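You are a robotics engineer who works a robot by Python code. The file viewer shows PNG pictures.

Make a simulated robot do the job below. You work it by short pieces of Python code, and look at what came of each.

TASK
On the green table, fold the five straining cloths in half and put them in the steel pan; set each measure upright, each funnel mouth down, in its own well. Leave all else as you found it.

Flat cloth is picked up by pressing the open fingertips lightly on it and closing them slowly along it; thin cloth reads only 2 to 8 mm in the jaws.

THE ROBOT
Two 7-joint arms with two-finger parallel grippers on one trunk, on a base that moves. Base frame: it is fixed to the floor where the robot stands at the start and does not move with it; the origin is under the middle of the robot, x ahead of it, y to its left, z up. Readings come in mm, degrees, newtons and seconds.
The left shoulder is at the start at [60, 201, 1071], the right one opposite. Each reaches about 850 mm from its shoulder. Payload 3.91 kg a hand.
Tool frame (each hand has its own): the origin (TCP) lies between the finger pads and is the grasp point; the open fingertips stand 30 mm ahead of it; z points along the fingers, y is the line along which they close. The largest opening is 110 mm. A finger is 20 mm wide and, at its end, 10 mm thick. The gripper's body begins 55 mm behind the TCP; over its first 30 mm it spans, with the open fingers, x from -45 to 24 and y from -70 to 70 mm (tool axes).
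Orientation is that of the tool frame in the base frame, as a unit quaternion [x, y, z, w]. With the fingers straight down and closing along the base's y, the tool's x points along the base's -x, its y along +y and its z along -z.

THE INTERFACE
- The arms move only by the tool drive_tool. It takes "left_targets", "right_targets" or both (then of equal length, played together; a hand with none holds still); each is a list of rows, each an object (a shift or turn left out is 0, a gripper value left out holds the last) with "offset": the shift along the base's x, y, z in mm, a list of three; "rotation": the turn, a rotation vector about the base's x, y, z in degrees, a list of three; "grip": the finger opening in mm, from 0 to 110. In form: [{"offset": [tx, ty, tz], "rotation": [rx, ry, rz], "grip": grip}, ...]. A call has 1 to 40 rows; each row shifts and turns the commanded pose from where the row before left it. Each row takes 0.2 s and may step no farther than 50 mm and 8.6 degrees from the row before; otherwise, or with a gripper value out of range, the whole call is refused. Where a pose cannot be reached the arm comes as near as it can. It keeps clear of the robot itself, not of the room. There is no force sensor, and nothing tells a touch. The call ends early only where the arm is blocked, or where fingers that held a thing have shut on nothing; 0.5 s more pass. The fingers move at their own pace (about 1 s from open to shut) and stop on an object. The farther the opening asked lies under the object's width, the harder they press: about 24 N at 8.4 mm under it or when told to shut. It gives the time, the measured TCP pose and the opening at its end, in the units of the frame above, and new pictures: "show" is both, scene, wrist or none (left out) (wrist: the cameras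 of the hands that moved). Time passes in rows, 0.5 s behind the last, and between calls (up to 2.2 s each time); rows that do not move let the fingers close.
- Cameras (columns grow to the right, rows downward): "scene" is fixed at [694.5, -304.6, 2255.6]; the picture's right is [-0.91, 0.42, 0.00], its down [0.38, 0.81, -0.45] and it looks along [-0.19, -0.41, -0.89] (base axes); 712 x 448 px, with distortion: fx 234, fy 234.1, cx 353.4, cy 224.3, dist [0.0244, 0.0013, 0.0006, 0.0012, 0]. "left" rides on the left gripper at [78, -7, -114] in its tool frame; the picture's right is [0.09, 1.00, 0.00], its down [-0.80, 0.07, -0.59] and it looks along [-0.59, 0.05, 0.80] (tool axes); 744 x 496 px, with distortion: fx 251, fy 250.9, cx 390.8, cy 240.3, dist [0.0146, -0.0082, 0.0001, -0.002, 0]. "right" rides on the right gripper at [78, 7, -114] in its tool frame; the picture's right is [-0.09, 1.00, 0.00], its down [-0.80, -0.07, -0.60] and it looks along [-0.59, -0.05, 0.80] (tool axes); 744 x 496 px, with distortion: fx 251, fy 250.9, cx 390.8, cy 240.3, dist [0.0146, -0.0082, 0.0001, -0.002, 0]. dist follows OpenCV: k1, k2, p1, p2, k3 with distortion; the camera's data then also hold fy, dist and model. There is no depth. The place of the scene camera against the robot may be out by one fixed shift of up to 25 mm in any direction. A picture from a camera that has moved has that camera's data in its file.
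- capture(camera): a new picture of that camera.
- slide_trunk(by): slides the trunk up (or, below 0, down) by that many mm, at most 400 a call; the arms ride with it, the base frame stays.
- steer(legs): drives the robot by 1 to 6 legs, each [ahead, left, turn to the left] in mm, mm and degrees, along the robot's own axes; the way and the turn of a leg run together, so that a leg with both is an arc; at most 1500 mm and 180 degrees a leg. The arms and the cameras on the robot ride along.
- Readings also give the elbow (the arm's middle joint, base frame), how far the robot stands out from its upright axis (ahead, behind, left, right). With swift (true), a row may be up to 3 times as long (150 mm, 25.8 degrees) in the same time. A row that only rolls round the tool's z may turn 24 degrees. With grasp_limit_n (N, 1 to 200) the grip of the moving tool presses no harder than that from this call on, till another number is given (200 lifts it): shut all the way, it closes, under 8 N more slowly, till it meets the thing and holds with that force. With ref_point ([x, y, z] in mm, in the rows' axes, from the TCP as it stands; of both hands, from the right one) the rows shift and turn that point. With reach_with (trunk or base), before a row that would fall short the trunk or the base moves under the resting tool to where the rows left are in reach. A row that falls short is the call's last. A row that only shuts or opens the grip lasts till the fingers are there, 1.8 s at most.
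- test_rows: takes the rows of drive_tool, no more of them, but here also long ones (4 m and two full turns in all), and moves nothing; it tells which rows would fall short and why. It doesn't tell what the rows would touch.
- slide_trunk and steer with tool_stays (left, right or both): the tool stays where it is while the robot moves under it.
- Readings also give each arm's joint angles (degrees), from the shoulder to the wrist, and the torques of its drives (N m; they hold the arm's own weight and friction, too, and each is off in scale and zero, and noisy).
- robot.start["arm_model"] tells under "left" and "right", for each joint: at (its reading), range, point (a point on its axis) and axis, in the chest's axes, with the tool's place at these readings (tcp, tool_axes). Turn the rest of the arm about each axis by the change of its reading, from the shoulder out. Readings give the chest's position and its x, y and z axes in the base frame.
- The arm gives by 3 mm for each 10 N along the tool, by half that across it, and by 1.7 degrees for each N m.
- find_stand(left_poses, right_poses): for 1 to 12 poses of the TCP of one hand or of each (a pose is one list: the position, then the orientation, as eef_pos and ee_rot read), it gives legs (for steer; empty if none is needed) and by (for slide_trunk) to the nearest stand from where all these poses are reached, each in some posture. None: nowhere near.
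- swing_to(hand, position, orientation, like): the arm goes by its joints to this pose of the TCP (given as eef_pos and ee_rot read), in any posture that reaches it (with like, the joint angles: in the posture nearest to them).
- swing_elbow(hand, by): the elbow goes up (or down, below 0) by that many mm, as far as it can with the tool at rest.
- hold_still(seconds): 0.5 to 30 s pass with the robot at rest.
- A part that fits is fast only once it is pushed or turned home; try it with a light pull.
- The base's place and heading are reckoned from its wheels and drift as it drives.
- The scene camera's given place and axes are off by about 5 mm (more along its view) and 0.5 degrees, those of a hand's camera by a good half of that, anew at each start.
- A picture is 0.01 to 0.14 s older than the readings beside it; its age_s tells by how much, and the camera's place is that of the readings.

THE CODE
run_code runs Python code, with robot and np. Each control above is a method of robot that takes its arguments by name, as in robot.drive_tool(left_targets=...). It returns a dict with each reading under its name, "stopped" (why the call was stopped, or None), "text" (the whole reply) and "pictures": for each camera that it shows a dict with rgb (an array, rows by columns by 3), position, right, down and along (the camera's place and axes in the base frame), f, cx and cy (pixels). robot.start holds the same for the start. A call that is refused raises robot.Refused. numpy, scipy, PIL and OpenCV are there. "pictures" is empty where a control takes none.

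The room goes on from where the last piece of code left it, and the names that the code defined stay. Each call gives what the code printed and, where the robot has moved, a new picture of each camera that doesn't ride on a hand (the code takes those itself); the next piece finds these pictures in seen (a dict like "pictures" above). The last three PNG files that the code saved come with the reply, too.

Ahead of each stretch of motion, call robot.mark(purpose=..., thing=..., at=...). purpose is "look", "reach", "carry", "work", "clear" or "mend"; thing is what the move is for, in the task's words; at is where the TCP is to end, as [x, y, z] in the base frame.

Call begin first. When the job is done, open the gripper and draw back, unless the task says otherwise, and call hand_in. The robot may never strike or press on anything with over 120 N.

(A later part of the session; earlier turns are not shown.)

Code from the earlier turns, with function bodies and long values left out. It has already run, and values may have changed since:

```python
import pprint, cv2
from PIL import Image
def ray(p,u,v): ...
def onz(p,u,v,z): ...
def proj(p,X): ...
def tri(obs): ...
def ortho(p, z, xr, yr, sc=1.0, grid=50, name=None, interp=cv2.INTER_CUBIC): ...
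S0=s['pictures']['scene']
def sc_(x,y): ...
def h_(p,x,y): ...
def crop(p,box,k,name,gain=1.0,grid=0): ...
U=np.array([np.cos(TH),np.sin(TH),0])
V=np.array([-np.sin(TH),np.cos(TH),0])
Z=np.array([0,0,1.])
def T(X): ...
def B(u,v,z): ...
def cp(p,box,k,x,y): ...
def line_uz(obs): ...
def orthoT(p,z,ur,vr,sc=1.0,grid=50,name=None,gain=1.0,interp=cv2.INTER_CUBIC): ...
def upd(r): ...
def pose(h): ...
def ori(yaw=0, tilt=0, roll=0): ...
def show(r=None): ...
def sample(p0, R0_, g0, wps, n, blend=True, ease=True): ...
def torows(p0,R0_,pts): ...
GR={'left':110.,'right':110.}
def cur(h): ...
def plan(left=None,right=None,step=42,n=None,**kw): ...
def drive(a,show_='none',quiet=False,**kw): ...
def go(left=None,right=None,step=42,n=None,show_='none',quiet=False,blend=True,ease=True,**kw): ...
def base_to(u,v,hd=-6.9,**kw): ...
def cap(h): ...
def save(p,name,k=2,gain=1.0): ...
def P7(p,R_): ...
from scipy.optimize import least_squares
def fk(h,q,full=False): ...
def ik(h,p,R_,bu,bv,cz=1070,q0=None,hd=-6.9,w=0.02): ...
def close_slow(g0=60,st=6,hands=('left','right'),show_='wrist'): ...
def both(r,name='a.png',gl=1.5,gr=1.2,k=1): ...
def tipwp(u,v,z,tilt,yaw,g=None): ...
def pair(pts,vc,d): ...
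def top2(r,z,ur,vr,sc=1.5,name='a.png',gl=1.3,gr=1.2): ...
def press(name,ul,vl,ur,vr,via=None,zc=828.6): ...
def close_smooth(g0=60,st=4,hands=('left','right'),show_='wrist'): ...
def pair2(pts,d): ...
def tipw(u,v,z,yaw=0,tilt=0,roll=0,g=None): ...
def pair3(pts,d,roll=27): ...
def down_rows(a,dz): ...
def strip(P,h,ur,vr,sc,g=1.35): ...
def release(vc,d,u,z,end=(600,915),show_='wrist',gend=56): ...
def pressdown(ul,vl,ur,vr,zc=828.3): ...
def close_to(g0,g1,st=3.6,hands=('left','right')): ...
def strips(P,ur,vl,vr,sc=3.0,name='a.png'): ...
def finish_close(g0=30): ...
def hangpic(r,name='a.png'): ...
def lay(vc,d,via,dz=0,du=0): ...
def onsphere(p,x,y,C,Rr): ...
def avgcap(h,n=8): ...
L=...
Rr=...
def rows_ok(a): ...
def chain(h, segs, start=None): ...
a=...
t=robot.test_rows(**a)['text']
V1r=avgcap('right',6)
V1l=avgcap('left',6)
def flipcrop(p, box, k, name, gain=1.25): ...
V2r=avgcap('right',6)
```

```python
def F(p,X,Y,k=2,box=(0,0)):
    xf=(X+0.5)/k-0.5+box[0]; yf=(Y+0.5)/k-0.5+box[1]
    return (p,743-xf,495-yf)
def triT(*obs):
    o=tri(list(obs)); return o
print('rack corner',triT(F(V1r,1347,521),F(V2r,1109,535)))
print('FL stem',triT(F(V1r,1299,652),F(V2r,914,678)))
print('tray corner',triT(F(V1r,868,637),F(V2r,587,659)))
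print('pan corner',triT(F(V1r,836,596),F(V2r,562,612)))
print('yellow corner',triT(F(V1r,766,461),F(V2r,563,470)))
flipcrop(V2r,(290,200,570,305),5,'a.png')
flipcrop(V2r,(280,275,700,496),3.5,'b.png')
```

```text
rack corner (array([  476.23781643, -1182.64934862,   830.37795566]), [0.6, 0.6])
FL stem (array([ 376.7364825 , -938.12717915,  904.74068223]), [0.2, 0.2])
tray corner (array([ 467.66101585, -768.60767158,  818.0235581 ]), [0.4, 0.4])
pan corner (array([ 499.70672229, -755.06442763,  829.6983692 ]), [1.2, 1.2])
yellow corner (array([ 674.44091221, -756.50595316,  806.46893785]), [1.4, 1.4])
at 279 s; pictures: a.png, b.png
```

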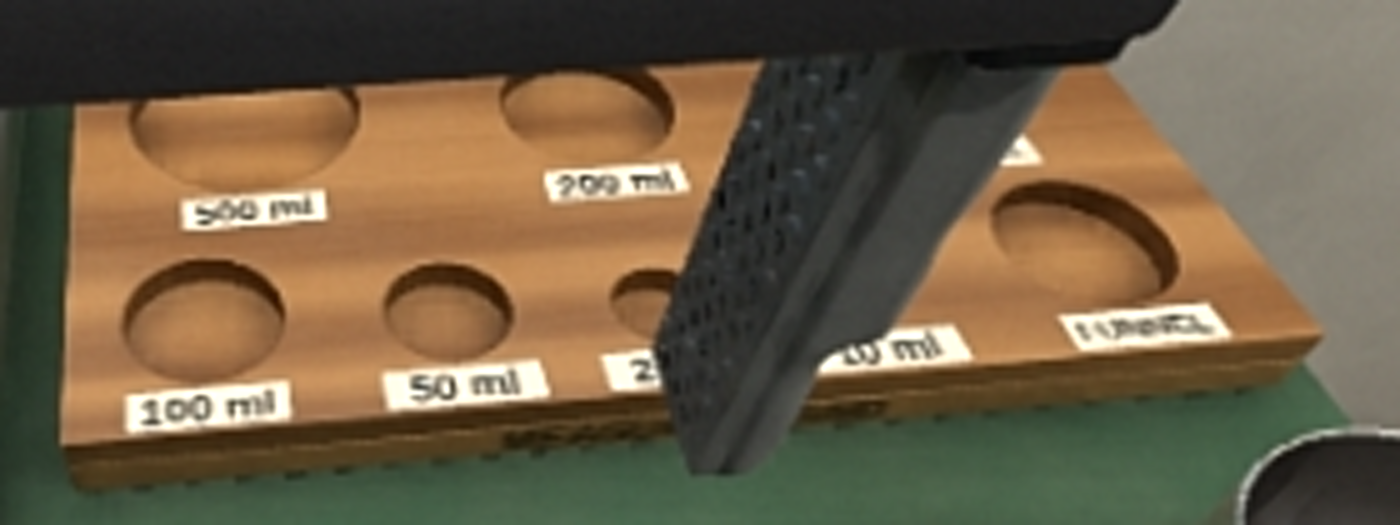

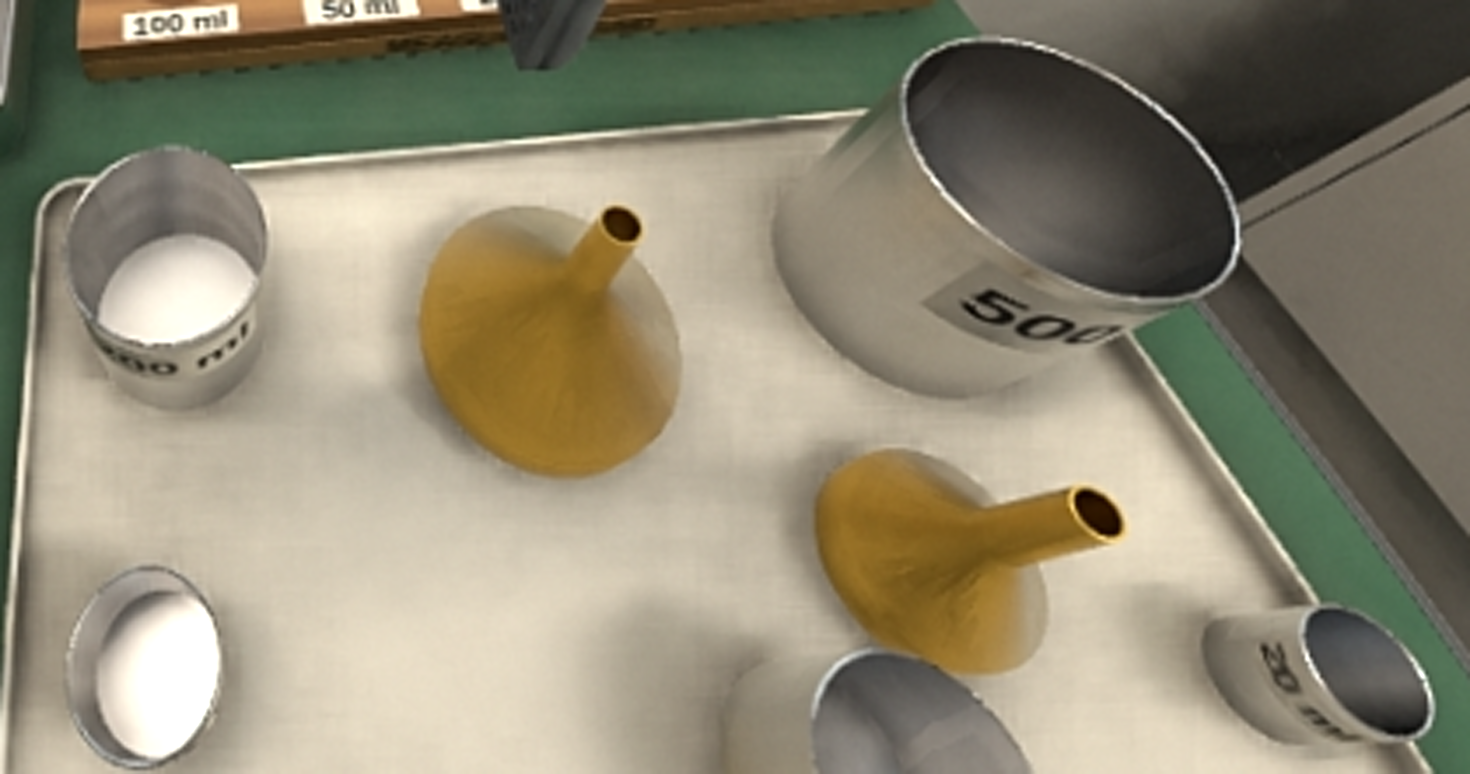

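```python
def PT(o,z): return T(onz(o[0],o[1],o[2],z))[:2]
def fitcyl(top,bot,x0,zb=None,r_same=True):
    # x: u,v,r,zt,zb
    def f(x):
        zb_=x[4] if zb is None else zb
        e=[np.linalg.norm(PT(o,x[3])-x[:2])-x[2] for o in top]+[np.linalg.norm(PT(o,zb_)-x[:2])-x[2] for o in bot]
        return np.r_[e,1e-3*(x[4]-803)]
    s=least_squares(f,x0); return s.x.round(1),np.abs(s.fun).max().round(1)
def fitcirc(obs,z,x0=None):
    P_=np.array([PT(o,z) for o in obs]); c=P_.mean(0)
    s=least_squares(lambda x:np.linalg.norm(P_-x[:2],axis=1)-x[2],[*c,np.linalg.norm(P_-c,axis=1).mean()])
    return s.x.round(1),np.abs(s.fun).max().round(1)
b2=lambda L_:[F(V2r,x,y,3.5,(280,275)) for x,y in L_]
b1=lambda L_:[F(V1r,x,y) for x,y in L_]
t200=b2([(67,250),(100,175),(170,147),(240,175),(268,240),(245,308),(165,346),(95,320)]); bt200=b2([(120,385),(175,407),(235,382)])
t200b=b1([(945,650),(985,613),(1040,632),(1066,683),(1030,719),(968,697)]); bt200b=b1([(912,700),(935,742),(985,758)])
print('200',fitcyl(t200+t200b,bt200+bt200b,[490,-770,32,870,803]))
t500=b2([(903,95),(935,50),(990,39),(1100,72),(1200,160),(1239,240),(1210,290),(1150,302),(1040,270),(945,185)]); bt500=b2([(773,235),(790,300),(860,370),(955,397)])
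print('500',fitcyl(t500+b1([(1407,570),(1440,552),(1430,620),(1480,663)]),bt500+b1([(1288,680),(1330,725),(1400,749)]),[490,-1020,42,900,803]))
t50=b2([(67,675),(90,598),(150,566),(205,595),(223,660),(200,735),(140,769),(85,742)])
print('50',fitcyl(t50+b1([(1023,865),(1052,839),(1095,860),(1117,912),(1085,946),(1040,918)]),b1([(987,890),(1000,925),(1020,941)]),[390,-760,20,850,803]))
t20=b2([(1302,635),(1325,605),(1385,630),(1432,705),(1400,741),(1335,705)]); bt20=b2([(1203,645),(1225,700),(1280,740)])
print('20',fitcyl(t20,bt20,[365,-1065,15,840,803],zb=804))
print('FL',fitcirc(b2([(420,325),(445,240),(525,207),(660,280),(682,365),(650,445),(570,477),(470,425)]),805),fitcirc(b1([(1092,690),(1140,650),(1130,755),(1215,795),(1270,760)]),805), T(tri([F(V1r,1299,652),F(V2r,621,224,3.5,(280,275))])[0]))
print('FS',fitcirc(b2([(815,510),(840,465),(890,448),(960,470),(1047,615),(1030,658),(985,673),(850,600)]),805))
w2=lambda L_:[F(V2r,x,y,5,(290,200)) for x,y in L_]
w1=lambda L_:[F(V1r,x,y,5,(400,180)) for x,y in L_]
W={'100':w2([(121,330),(145,280),(205,258),(265,277),(287,320),(262,365),(200,382),(145,368)]),
'50':w2([(383,315),(400,278),(445,262),(495,277),(515,315),(498,348),(450,361),(402,348)])+w1([(423,358),(440,337),(475,331),(530,350),(560,395),(540,420),(470,412)]),
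'20':w2([(609,300),(622,277),(655,268)])+w1([(646,355),(660,341),(690,337),(735,352),(758,385),(735,406),(675,391)]),
'10':w1([(849,350),(860,337),(882,334),(920,346),(942,375),(925,392),(875,380)]),
'FS':w2([(991,215),(1015,186),(1060,179),(1130,200),(1180,260),(1165,293),(1120,304),(1030,275)])+w1([(996,275),(1015,258),(1050,254),(1130,278),(1200,345),(1185,370)]),
'200':w2([(499,105),(515,77),(650,72),(676,115),(660,148),(600,163),(530,146)])+w1([(580,146),(625,172),(642,205),(628,230)]),
'500':w2([(128,125),(137,100),(355,92),(361,120),(335,162),(245,191),(160,170)]),
'FL':w1([(720,110),(740,82),(790,72),(870,85),(945,125),(985,175),(970,205),(770,170)])}
for k in W: print(k,fitcirc(W[k],830))
print(T(tri([F(V1r,1365,402,5,(400,180)),F(V2r,1323,335,5,(290,200))])[0]), T(onz(*F(V2r,61,445,5,(290,200)),830)),T(onz(*F(V1r,940,52,5,(400,180)),830)))
```

```text
200 (array([ 509.7, -757.9,   32.4,  870. ,  803. ]), np.float64(2.9))
500 (array([  496.1, -1026.3,    42.2,   900. ,   803. ]), np.float64(8.1))
50 (array([ 407.5, -747.2,   20. ,  850. ,  803. ]), np.float64(2.5))
20 (array([  372.7, -1066.4,    14.5,   840. ,   803. ]), np.float64(1.0))
FL (array([ 490.5, -891.5,   46.9]), np.float64(1.9)) (array([ 489.3, -894.3,   48.2]), np.float64(1.9)) [ 486.9 -886.6  904.3]
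FS (array([ 412.3, -987.4,   30.9]), np.float64(1.9))
100 (array([ 659.8, -763.6,   26.9]), np.float64(0.8))
50 (array([ 654.7, -843.6,   21.3]), np.float64(1.1))
20 (array([ 650.2, -913.4,   16.2]), np.float64(0.9))
10 (array([ 647.6, -978.9,   13.5]), np.float64(0.9))
FS (array([  663.7, -1063.9,    29.2]), np.float64(1.5))
200 (array([ 749.2, -913.2,   32.1]), np.float64(2.7))
500 (array([ 760.9, -783.6,   43.8]), np.float64(1.1))
FL (array([  762.4, -1041.9,    45.2]), np.float64(1.3))
[  616.8 -1119.    829. ] [ 614.5 -718.5  830. ] [  814.8 -1119.1   830. ]
at 279 s; pictures: none, as the robot has not moved
```

```python
M_T=np.array([U,V,Z])
def PT(o,z):
    o_,d_=ray(o[0],o[1],o[2]); X=o_+d_*(z-o_[2])/d_[2]; return (M_T@X)[:2]
print('200',fitcyl(t200+t200b,bt200+bt200b,[490,-770,32,870,803]))
print('200 v2',fitcyl(t200,bt200,[490,-770,32,870,803],zb=803))
print('500',fitcyl(t500+b1([(1407,570),(1440,552),(1430,620),(1480,663)]),bt500+b1([(1288,680),(1330,725),(1400,749)]),[490,-1020,42,900,803]))
print('500 v2',fitcyl(t500,bt500,[490,-1020,42,900,803],zb=803))
print('50',fitcyl(t50+b1([(1023,865),(1052,839),(1095,860),(1117,912),(1085,946),(1040,918)]),b1([(987,890),(1000,925),(1020,941)]),[390,-760,20,850,803]))
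print('20',fitcyl(t20,bt20,[365,-1065,15,840,803],zb=803))
def fitz(obs,x0):
    s=least_squares(lambda x:[np.linalg.norm(PT(o,x[3])-x[:2])-x[2] for o in obs],x0); return s.x.round(1),np.abs(s.fun).max().round(1)
for k,x0 in (('50',[655,-843,21,830]),('FS',[663,-1063,29,830]),('200',[749,-913,32,830])): print('well',k,fitz(W[k],x0))
print('FL',fitz(b2([(420,325),(445,240),(525,207),(660,280),(682,365),(650,445),(570,477),(470,425)])+b1([(1092,690),(1140,650),(1130,755),(1215,795),(1270,760)]),[490,-890,46,805]))
```

```text
200 (array([ 508.5, -757.1,   32.1,  872.9,  806. ]), np.float64(2.0))
200 v2 (array([ 510.1, -756.9,   32.3,  869.8,  803. ]), np.float64(0.6))
500 (array([  497.3, -1030. ,    43.3,   895.9,   803.1]), np.float64(4.5))
500 v2 (array([  496.1, -1027. ,    42.1,   899.8,   803. ]), np.float64(1.8))
50 (array([ 407.3, -746.3,   20.1,  852.4,  809.2]), np.float64(0.9))
20 (array([  372.6, -1068.4,    14.9,   837.5,   803. ]), np.float64(0.5))
well 50 (array([ 655.2, -843.9,   21.3,  829.4]), np.float64(1.2))
well FS (array([  666. , -1067.1,    29.6,   827.1]), np.float64(0.7))
well 200 (array([ 754.4, -915.9,   33.2,  825.5]), np.float64(1.8))
FL (array([ 488.7, -889.9,   46.8,  809.4]), np.float64(2.8))
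at 279 s; pictures: none, as the robot has not moved
```

```python
print('sill',T(onz(*F(V2r,1448,226),978)),T(onz(*F(V2r,1160,236),978)),T(onz(*F(V2r,1440,251),950)))
def TP(u,v,z,tilt=0,g=None,yaw=0): return (B(u,v,z),ori(yaw,tilt),g)
def run(a,show_='wrist',**kw):
    t=robot.test_rows(**a)['text']
    if 'every' not in t: print(t); return None
    return drive(a,show_,**kw)
r=run(plan(right=[TP(503,-759,918,15,86)],step=30),'none')
V3r=avgcap('right',6)
flipcrop(V3r,(0,0,744,496),2,'a.png')
```

```text
sill [  812.9 -1483.    978. ] [  811.1 -1200.3   978. ] [  824.6 -1520.4   950. ]
t 281.0 stopped None base [-50.1, -729.3, -6.7] chest z 1071.4
  left [ 568.7 -543.4  994.9] grip 54.0 z [ 0.004  0.002 -1.   ] x [0.014 1.    0.002] q [-0.3, 36.9, 10.6, 83.4, -29.0, 66.2, -68.5] tq [-5.34, -14.63, 2.8, -5.49, 0.02, -0.02, 0.03] elb [ 300.6 -436.  1326. ]
  right [ 502.7 -758.7  918.1] grip 85.9 z [ 0.258 -0.001 -0.966] x [-0.966  0.003 -0.258] q [-44.0, 44.8, -22.7, 105.9, -18.7, 28.3, 41.8] tq [-3.83, -12.73, 0.14, -4.6, -0.01, -0.11, 0.01] elb [ 268.9 -856.9 1354. ]
at 281 s; pictures: scene, a.png
```

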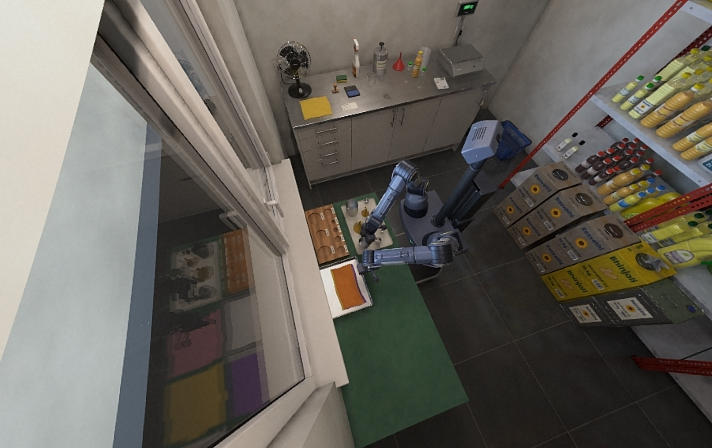

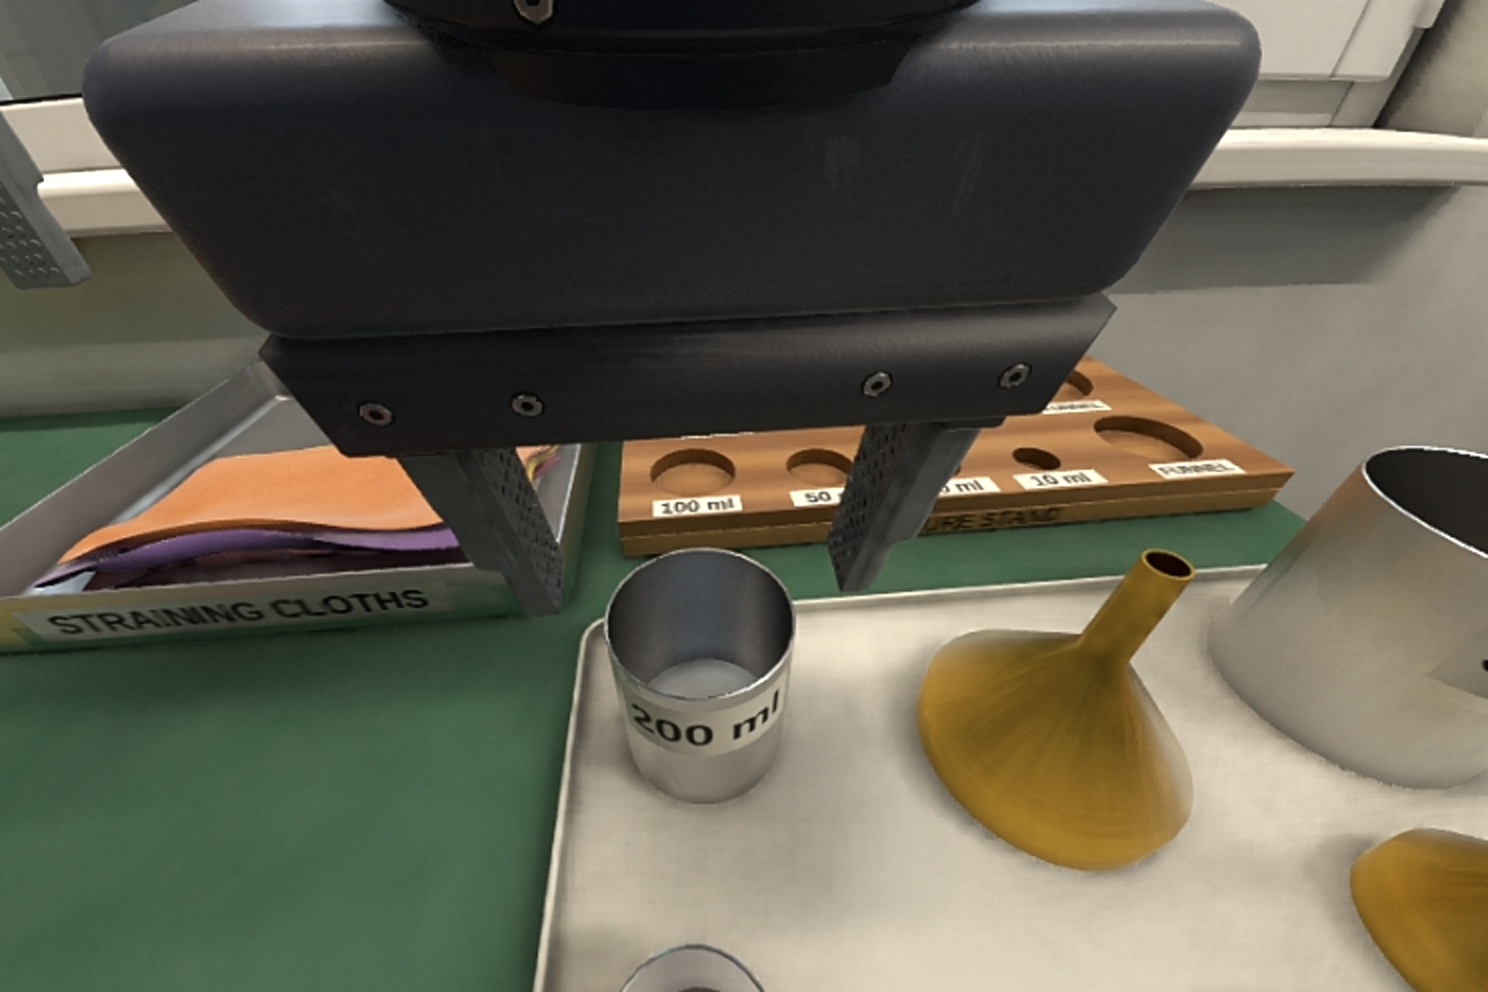

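```python
from scipy.ndimage import map_coordinates, gaussian_filter1d
def projN(p,X):
    X=np.atleast_2d(X)-np.array(p['position'],float)
    Rm=np.array([p['right'],p['down'],p['along']],float); c=X@Rm.T
    x=c[:,0]/c[:,2]; y=c[:,1]/c[:,2]; k1,k2,p1,p2,k3=p['dist']; r2=x*x+y*y; s=1+k1*r2+k2*r2**2+k3*r2**3
    xd=x*s+2*p1*x*y+p2*(r2+2*x*x); yd=y*s+p1*(r2+2*y*y)+2*p2*x*y
    return np.c_[p['f']*xd+p['cx'],p.get('fy',p['f'])*yd+p['cy']]
print({k:v for k,v in V3r.items() if k!='rgb'})
```

```text
{'position': array([ 304.6, -793.7, 1007.6]), 'right': array([0.2073, 0.9781, 0.0219]), 'down': array([ 0.6059, -0.146 ,  0.7821]), 'along': array([ 0.7681, -0.1488, -0.6228]), 'f': 251.0, 'cx': 390.8, 'cy': 240.3, 'fy': 250.9, 'dist': array([ 0.0146, -0.0082,  0.0001, -0.002 ,  0.    ]), 'model': 'radial', 'age_s': 0.037}
at 281 s; pictures: none, as the robot has not moved
```

```python
def circ(c,th):
    th=np.radians(np.asarray(th,float)); return (np.c_[c[0]+c[2]*np.cos(th),c[1]+c[2]*np.sin(th),np.full(len(th),c[3])])@M_T
def edgepts(p,c,ths,mode='edge',w=2.5,minv=2.0):
    ths=np.asarray(ths,float); g=p['rgb'].astype(float)
    q=projN(p,circ(c,ths)); tq=projN(p,circ(c,ths+1))-projN(p,circ(c,ths-1)); tq/=np.linalg.norm(tq,axis=1)[:,None]
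    n=np.c_[tq[:,1],-tq[:,0]]; oq=projN(p,circ([c[0],c[1],c[2]+1,c[3]],ths))-q; n*=np.sign((n*oq).sum(1))[:,None]
    s=np.arange(-w-1.5,w+1.51,0.1); out=[]
    for qi,ni,ti in zip(q,n,tq):
        if not(3<qi[0]<740 and 3<qi[1]<492): continue
        pr=np.mean([[map_coordinates(g[...,ch],[qi[1]+s*ni[1]+e*ti[1],qi[0]+s*ni[0]+e*ti[0]],order=1) for ch in range(3)] for e in (-0.8,0,0.8)],0)
        if mode=='ridge': f=-gaussian_filter1d(pr.mean(0),6,order=2)*100
        else:
            dd_=gaussian_filter1d(pr,5,order=1,axis=1)*10
            f={'edge':np.linalg.norm(dd_,axis=0)/1.73,'up':dd_.mean(0),'down':-dd_.mean(0)}[mode]
        m=np.abs(s)<=w; i=np.argmax(np.where(m,f,-1e9))
        if f[i]>minv and abs(s[i])<w-0.15: out.append((p,*(qi+s[i]*ni)))
    return out
def over(p,circs,obs=(),box=None,k=5,name='a.png',gain=1.25,pad=22):
    Q=[np.array([743,495])-projN(p,circ(c,np.arange(0,360,4))) for c in circs]
    if box is None:
        A=np.vstack(Q); box=(max(0,int(A[:,0].min()-pad)),max(0,int(A[:,1].min()-pad)),min(744,int(A[:,0].max()+pad)),min(496,int(A[:,1].max()+pad)))
    im=flipcrop(p,box,k,None,gain).copy()
    tf=lambda a:(np.array(a)-box[:2]+0.5)*k-0.5
    for q,col in zip(Q,[(255,0,0),(0,255,0),(0,128,255),(255,255,0),(255,0,255),(0,255,255)]*4):
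        for x in tf(q): cv2.circle(im,(int(round(x[0])),int(round(x[1]))),1,col,-1)
    for o in obs:
        if o[0] is p:
            x=tf([743-o[1],495-o[2]]); cv2.drawMarker(im,(int(round(x[0])),int(round(x[1]))),(0,255,255),cv2.MARKER_CROSS,5)
    if name: Image.fromarray(im).save(name)
    return im,box
def rfit(f,x0):
    s=least_squares(f,x0,loss='soft_l1',f_scale=0.3); return s.x,float(np.sqrt(np.mean(s.fun**2)))
c3=fitcyl([F(V3r,x,y) for x,y in [(605,628),(635,573),(700,548),(770,572),(796,620),(770,675),(700,699),(630,675)]],[F(V3r,x,y) for x,y in [(640,772),(705,802),(765,778)]],[508,-758,32,870,803],zb=803)[0]; print(c3)
c2=np.array([510.1,-756.9,32.3,869.8])
ot3=edgepts(V3r,c3[:4],range(0,360,8),'ridge');ot2=edgepts(V2r,c2,range(0,360,8),'ridge',2)
ob3=edgepts(V3r,[*c3[:3],803],range(115,245,6),'edge',2);ob2=edgepts(V2r,[*c2[:3],803],range(125,235,8),'edge',2)
f=lambda x:[np.linalg.norm(PT(o,x[3])-x[:2])-x[2] for o in ot3+ot2]
print(rfit(f,c3[:4]))
x=rfit(f,c3[:4])[0]
for ob in (ob3,ob2): print(rfit(lambda y:[np.linalg.norm(PT(o,y[0])-x[:2])-x[2]-0.5 for o in ob],[803]))
a1,_=over(V3r,[x,[*x[:3],803]],ot3+ob3,k=5,name='a.png');a2,_=over(V2r,[x,[*x[:3],803]],ot2+ob2,k=7,name='b.png')
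```

```text
[ 508.8 -756.8   31.8  874.5  803. ]
(array([ 507.86961553, -756.66001266,   31.1700952 ,  876.05284742]), 0.724001929984173)
(array([804.8280567]), 0.24180303410852608)
(array([802.67880707]), 0.18003962781903027)
at 281 s; pictures: a.png, b.png
```

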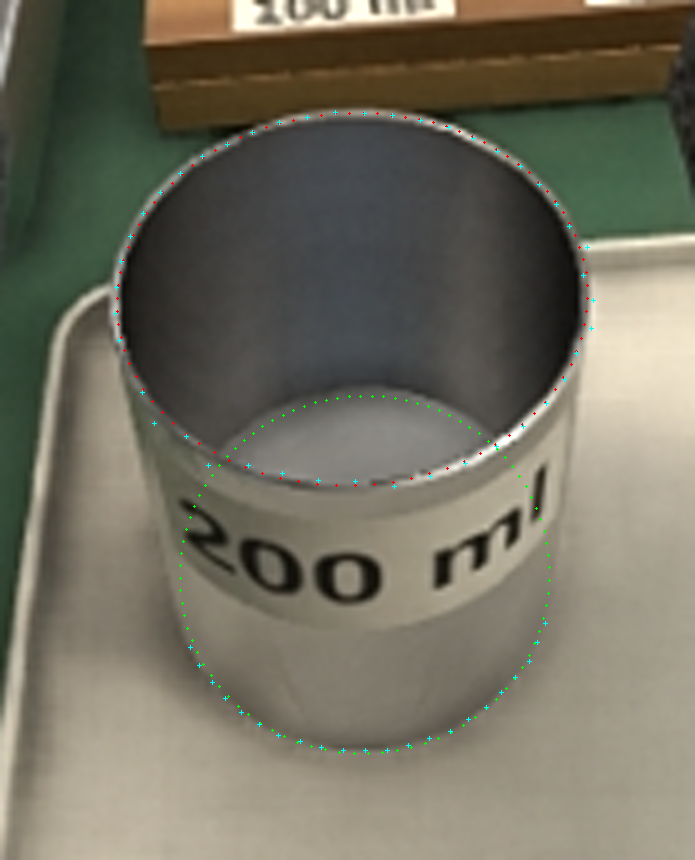

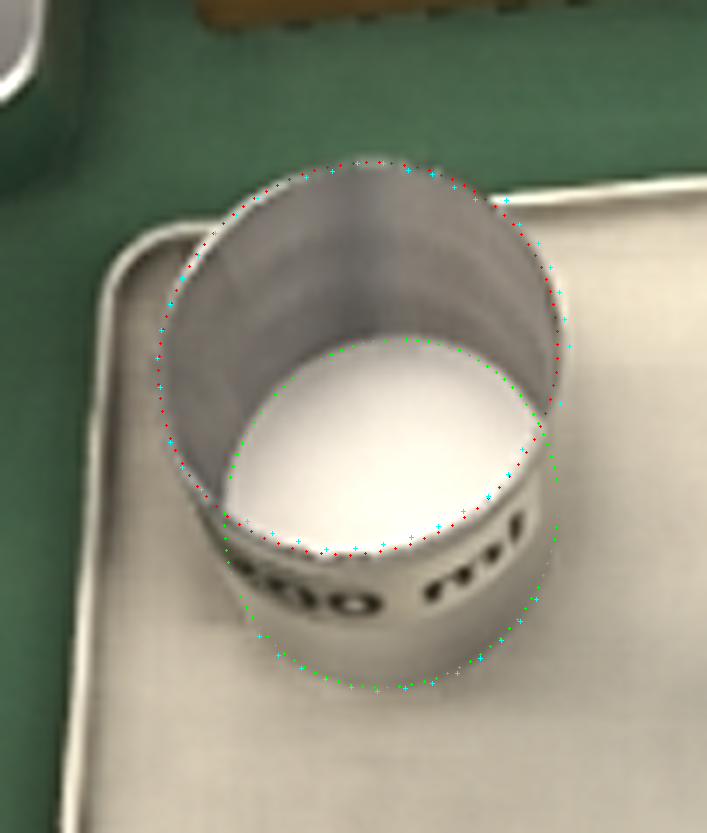

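```python
p_,R_=pose('right')
def toolpt(p,Xt):
    # tool point -> base, using nominal camera mount of right hand
    return Xt
for s in (1,-1):
    X=p_+R_.as_matrix()@np.array([10,s*85.9/2,30]); print(s,(np.array([743,495])-projN(V3r,X)[0]+0.5)*2-0.5)
a=plan(right=[TP(506.5,-758.3,861,15,82)],step=20)
a['right_targets']+=[{'grip':50.0},{}]
r=run(a,'none',grasp_limit_n=22)
V4r=avgcap('right',6)
flipcrop(V4r,(200,190,520,420),4,'a.png')
```

```text
1 [568.22912648 618.85462367]
-1 [843.59827561 596.69410556]
t 283.8 stopped None base [-50.0, -729.3, -6.7] chest z 1071.4
  left [ 568.8 -543.3  994.8] grip 54.0 z [ 0.004  0.002 -1.   ] x [0.014 1.    0.002] q [-0.3, 36.9, 10.6, 83.4, -29.0, 66.2, -68.5] tq [-5.32, -15.1, 2.87, -5.25, 0.03, -0.02, 0.06] elb [ 300.6 -436.  1326. ]
  right [ 506.5 -758.5  860.6] grip 63.8 z [ 0.256 -0.003 -0.967] x [-0.967  0.004 -0.256] q [-41.6, 53.3, -23.0, 105.6, -18.6, 20.0, 42.9] tq [-4.69, -14.69, -0.6, -3.71, -0.08, -0.19, 0.08] elb [ 300. -831. 1323.]
at 284 s; pictures: scene, a.png
```

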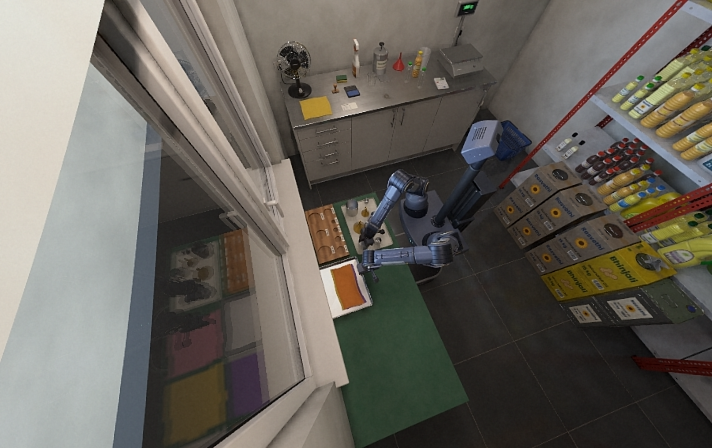

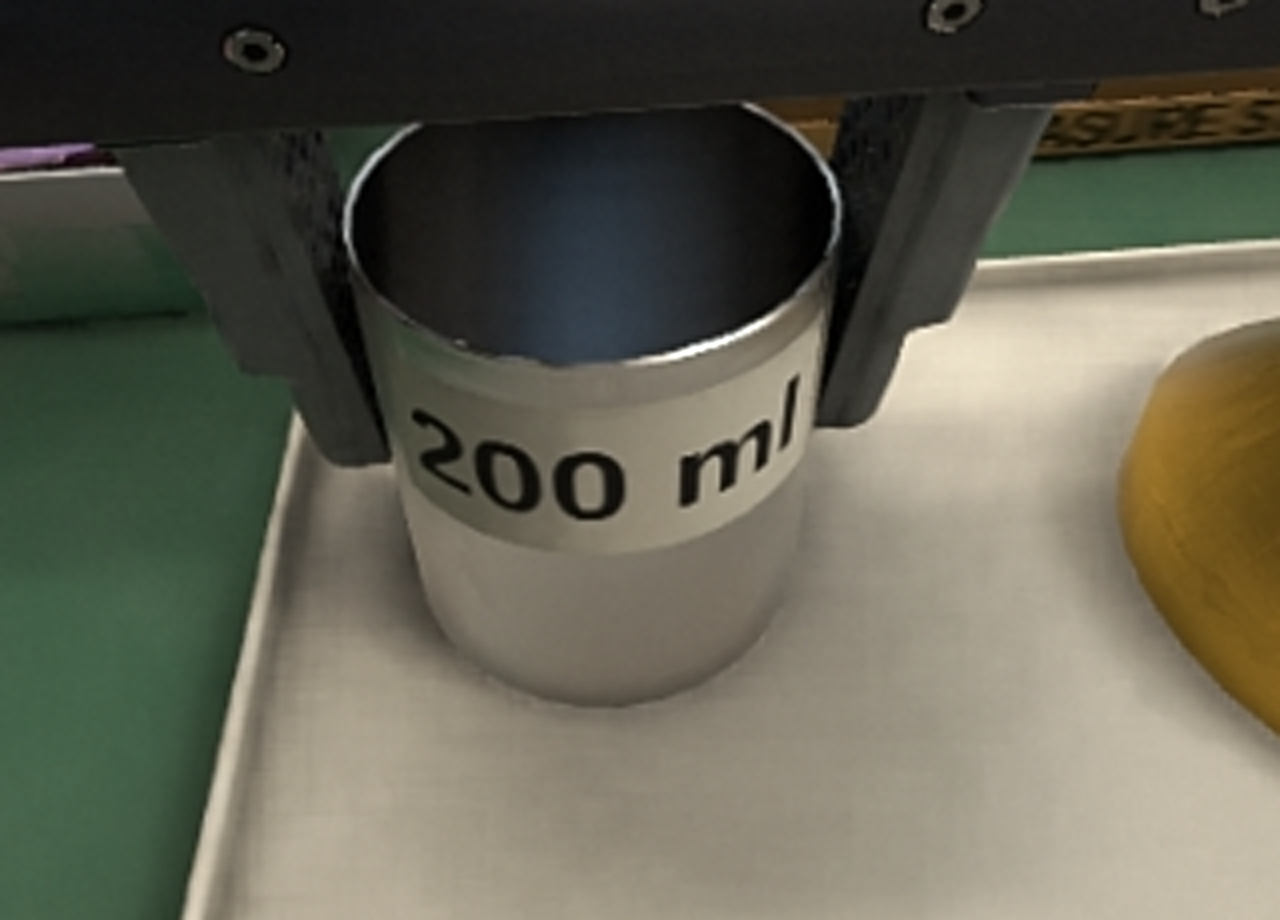

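```python
def fit_held(p,c0,zb,top_th,bot_th,name='a.png',k=4,w=3):
    c=np.array(c0,float)
    for it in range(3):
        ot=edgepts(p,c,top_th,'ridge',w); ob=edgepts(p,[c[0],c[1],c[2]+0.5,zb],bot_th,'edge',w,1.0)
        c,e=rfit(lambda x:[np.linalg.norm(PT(o,x[3])-x[:2])-x[2] for o in ot]+[np.linalg.norm(PT(o,zb)-x[:2])-x[2]-0.5 for o in ob],c); w=2
    over(p,[c,[c[0],c[1],c[2]+0.5,zb]],ot+ob,k=k,name=name)
    return c.round(2),round(e,2)
print(fit_held(V4r,[508.3,-756.7,31.3,875.5],804.5,list(range(50,310,6)),range(125,235,5)))
G200=(T(pose('right')[0]),pose('right')[1])
robot.mark(purpose='carry',thing='200 ml measure to its well',at=[float(x) for x in B(751,-917,873)])
r=run(plan(right=[TP(510,-758.3,915,15),TP(590,-805,985,15),TP(745,-916,1000,15)],step=38),'none')
V5r=avgcap('right',8)
flipcrop(V5r,(0,100,744,496),2,'b.png')
```

```text
(array([ 508.73, -756.89,   31.49,  875.39]), 0.22)
t 286.4 stopped None base [-50.1, -729.3, -6.7] chest z 1071.4
  left [ 568.6 -543.8  995. ] grip 54.0 z [ 0.004  0.002 -1.   ] x [0.014 1.    0.002] q [-0.3, 36.7, 10.7, 83.6, -29.0, 66.1, -68.4] tq [-5.29, -14.87, 2.71, -5.3, 0.03, 0.02, 0.05] elb [ 299.6 -436.1 1327. ]
  right [ 745.3 -916.1 1000. ] grip 63.8 z [ 0.256 -0.001 -0.967] x [-0.967  0.003 -0.256] q [-10.1, 59.1, -12.7, 42.4, -10.8, 65.6, 5.6] tq [-7.32, -20.69, 0.31, -7.18, -0.03, -0.28, 0.04] elb [ 383.  -942.8 1252. ]
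at 286 s; pictures: scene, a.png, b.png
```

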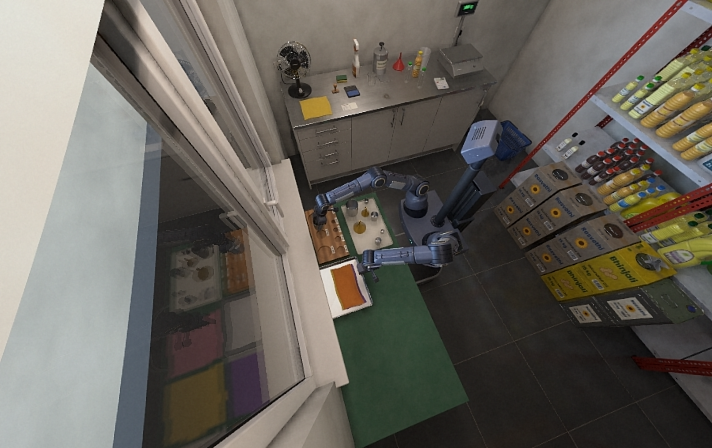

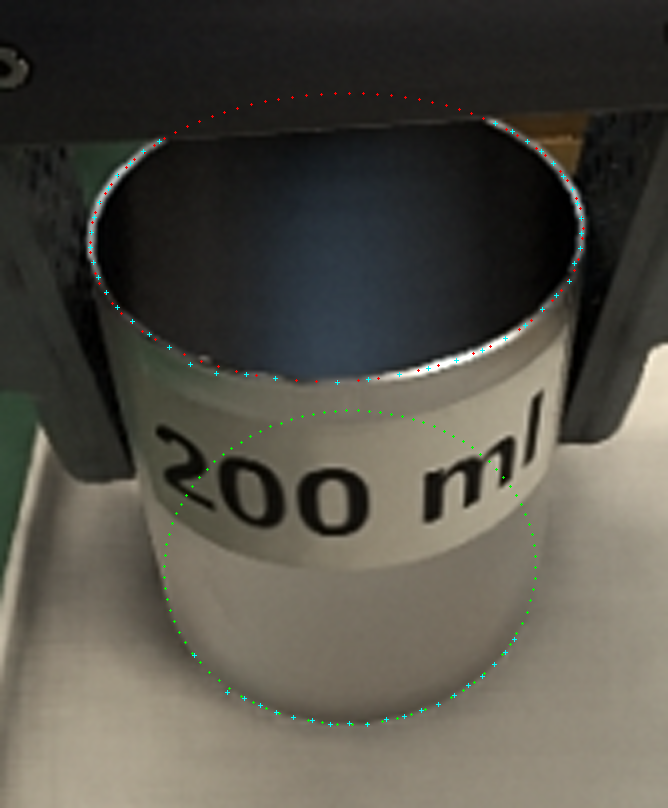

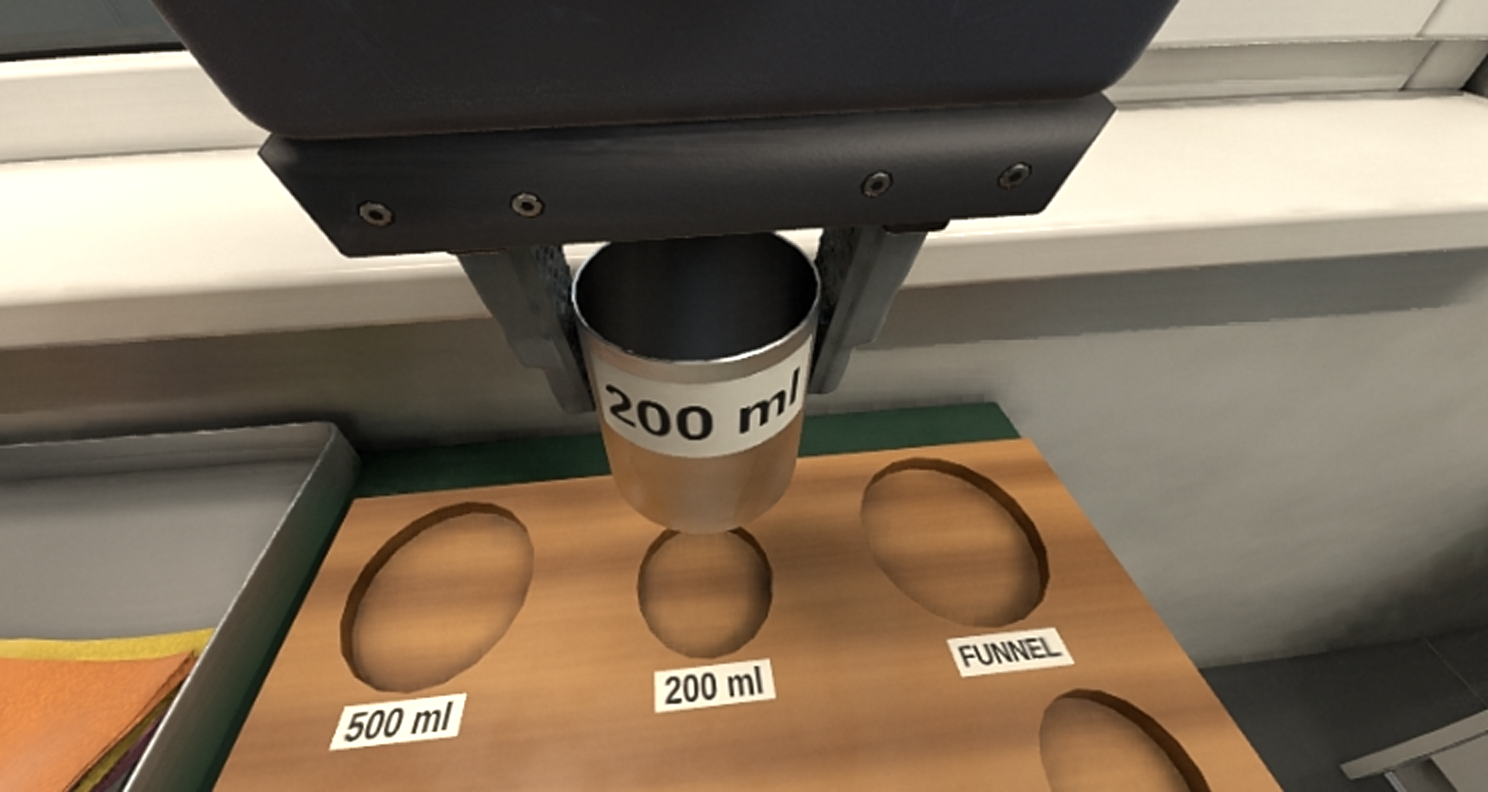

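```python
def fit_well(views,c0,zfix=None,w=3,verbose=False):
    c=np.array(c0,float)
    for it in range(3):
        obs=[]
        for p,ths in views: obs+=edgepts(p,c,ths,'up',w,1.0)
        if zfix is None: c,e=rfit(lambda x:[np.linalg.norm(PT(o,x[3])-x[:2])-x[2] for o in obs],c)
        else:
            x,e=rfit(lambda x:[np.linalg.norm(PT(o,zfix)-x[:2])-x[2] for o in obs],c[:3]); c=np.r_[x,zfix]
        w=2
    return c.round(2),round(e,2),obs
b5=lambda L_:[F(V5r,x,y,2,(0,100)) for x,y in L_]
for z in (826,828,830):
    print(z,'200',fitcirc(b5([(638,592),(650,545),(752,535),(773,580),(755,635),(705,658),(655,640)]),z),'500',fitcirc(b5([(340,640),(365,568),(420,517),(475,502),(525,522),(533,560),(470,660),(405,692)]),z),'FL',fitcirc(b5([(862,515),(880,472),(920,458),(985,480),(1040,540),(1045,595),(1000,626),(900,590)]),z))
A_=list(range(0,360,6))
wells={}
c,e,obs=fit_well([(V5r,range(40,320,6)),(V2r,list(range(40,130,6))+list(range(230,320,6)))],[752,-915,33.5,828]); print('200',c,e); wells['200']=c; ob200=obs
c,e,obs=fit_well([(V5r,A_),(V2r,list(range(60,130,6))+list(range(230,290,6)))],[762,-784,44,828]); print('500',c,e); wells['500']=c; ob500=obs
c,e,obs=fit_well([(V5r,list(range(-80,80,6))),(V2r,range(-140,90,6)),(V3r,range(-140,80,6))],[666,-1067,30,828]); print('FS',c,e); wells['FS']=c; obFS=obs
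c,e,obs=fit_well([(V2r,range(-120,120,6)),(V3r,range(-110,110,6))],[660,-764,27,828]); print('100',c,e); wells['100']=c
c,e,obs=fit_well([(V5r,A_),(V1r,range(-140,60,6))],[764,-1045,46,828]); print('FL',c,e); wells['FL']=c; obFL=obs
over(V5r,[wells[k] for k in ('200','500','FS','FL')],ob200+ob500+obFS+obFL,box=(160,315,620,496),k=3.3,name='a.png')
```

```text
826 200 (array([ 753., -913.,   34.]), np.float64(1.0)) 500 (array([ 764.6, -780.7,   44.5]), np.float64(1.7)) FL (array([  764.9, -1045.1,    45.4]), np.float64(0.9))
828 200 (array([ 752.2, -913. ,   33.7]), np.float64(1.0)) 500 (array([ 763.7, -781.7,   44.2]), np.float64(1.7)) FL (array([  763.9, -1044.1,    45. ]), np.float64(0.9))
830 200 (array([ 751.3, -913. ,   33.5]), np.float64(0.9)) 500 (array([ 762.7, -782.7,   43.9]), np.float64(1.7)) FL (array([  763. , -1043.1,    44.7]), np.float64(0.9))
200 [ 751.05 -912.92   33.14  830.52] 0.54
500 [ 761.67 -782.94   44.14  830.66] 0.28
FS [  663.51 -1063.25    29.18   830.48] 0.35
100 [ 658.5  -763.     26.66  831.29] 0.31
FL [  764.31 -1043.95    45.46   828.75] 0.28
at 286 s; pictures: a.png
```

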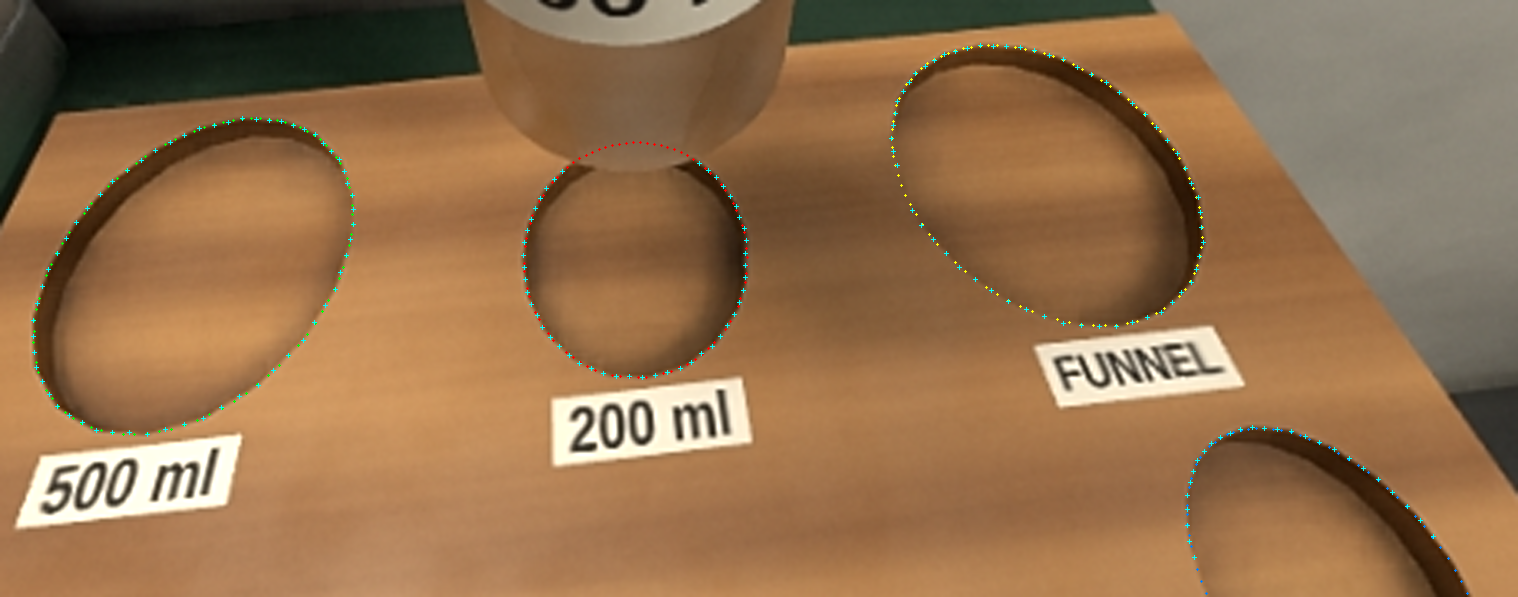

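```python
def TT(X): return M_T@np.array(X,float)
pt=TT(pose('right')[0]); dzh=pt[2]-860.6
ch,e=fit_held(V5r,[pt[0]+2.2,pt[1]+1.6,31.5,875.4+dzh],804.5+dzh,list(range(50,310,6)),range(125,235,5),name='x.png'); print(ch,e,ch[:2]-pt[:2],ch[3]-pt[2])
for k,ths in (('500',range(10,120,6)),('FL',range(-120,-10,6))):
    c=wells[k].copy(); best=[]
    for z in (816,818,820):
        ob=edgepts(V5r,[c[0],c[1],c[2],z],ths,'down',2.0,1.0)
        if len(ob)>5: best.append((z,len(ob),rfit(lambda y:[np.linalg.norm(PT(o,y[0])-c[:2])-c[2] for o in ob],[z])[0].round(1)))
    print(k,best)
off=ch[:2]-pt[:2]
tgt=np.array([751.1,-913.0])-off; print(tgt)
r=run(plan(right=[TP(tgt[0],tgt[1],893,15)],step=26),'none')
V6r=avgcap('right',8)
pt=TT(pose('right')[0]); dzh=pt[2]-860.6
over(V6r,[[751.1,-913,33.3,830.5],[pt[0]+off[0],pt[1]+off[1],32,804.5+dzh]],box=(270,280,440,400),k=8,name='a.png')
flipcrop(V6r,(270,280,440,400),8,'b.png')
```

```text
[ 747.85 -914.47   31.62 1014.93] 0.27 [2.59472406 1.63240349] 14.92999999999995
500 [(816, 16, array([818.9])), (818, 19, array([818.9])), (820, 19, array([819.]))]
FL [(816, 19, array([817.1])), (818, 19, array([817.1])), (820, 19, array([817.1]))]
[ 748.50527594 -914.63240349]
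t 288.1 stopped None base [-50.0, -729.3, -6.7] chest z 1071.4
  left [ 568.7 -543.7  994.9] grip 54.0 z [ 0.004  0.002 -1.   ] x [0.014 1.    0.002] q [-0.3, 36.7, 10.7, 83.6, -29.0, 66.1, -68.4] tq [-5.34, -14.89, 2.81, -5.41, 0.02, -0.01, 0.05] elb [ 299.6 -436.1 1327. ]
  right [ 748.7 -914.9  892.6] grip 63.8 z [ 0.256 -0.003 -0.967] x [-0.967  0.004 -0.256] q [-7.0, 66.6, -12.8, 46.9, -10.9, 53.0, 6.4] tq [-8.09, -22.4, 0.53, -6.66, 0.0, -0.37, 0.04] elb [ 405.  -941.2 1211. ]
at 288 s; pictures: scene, x.png, a.png, b.png
```

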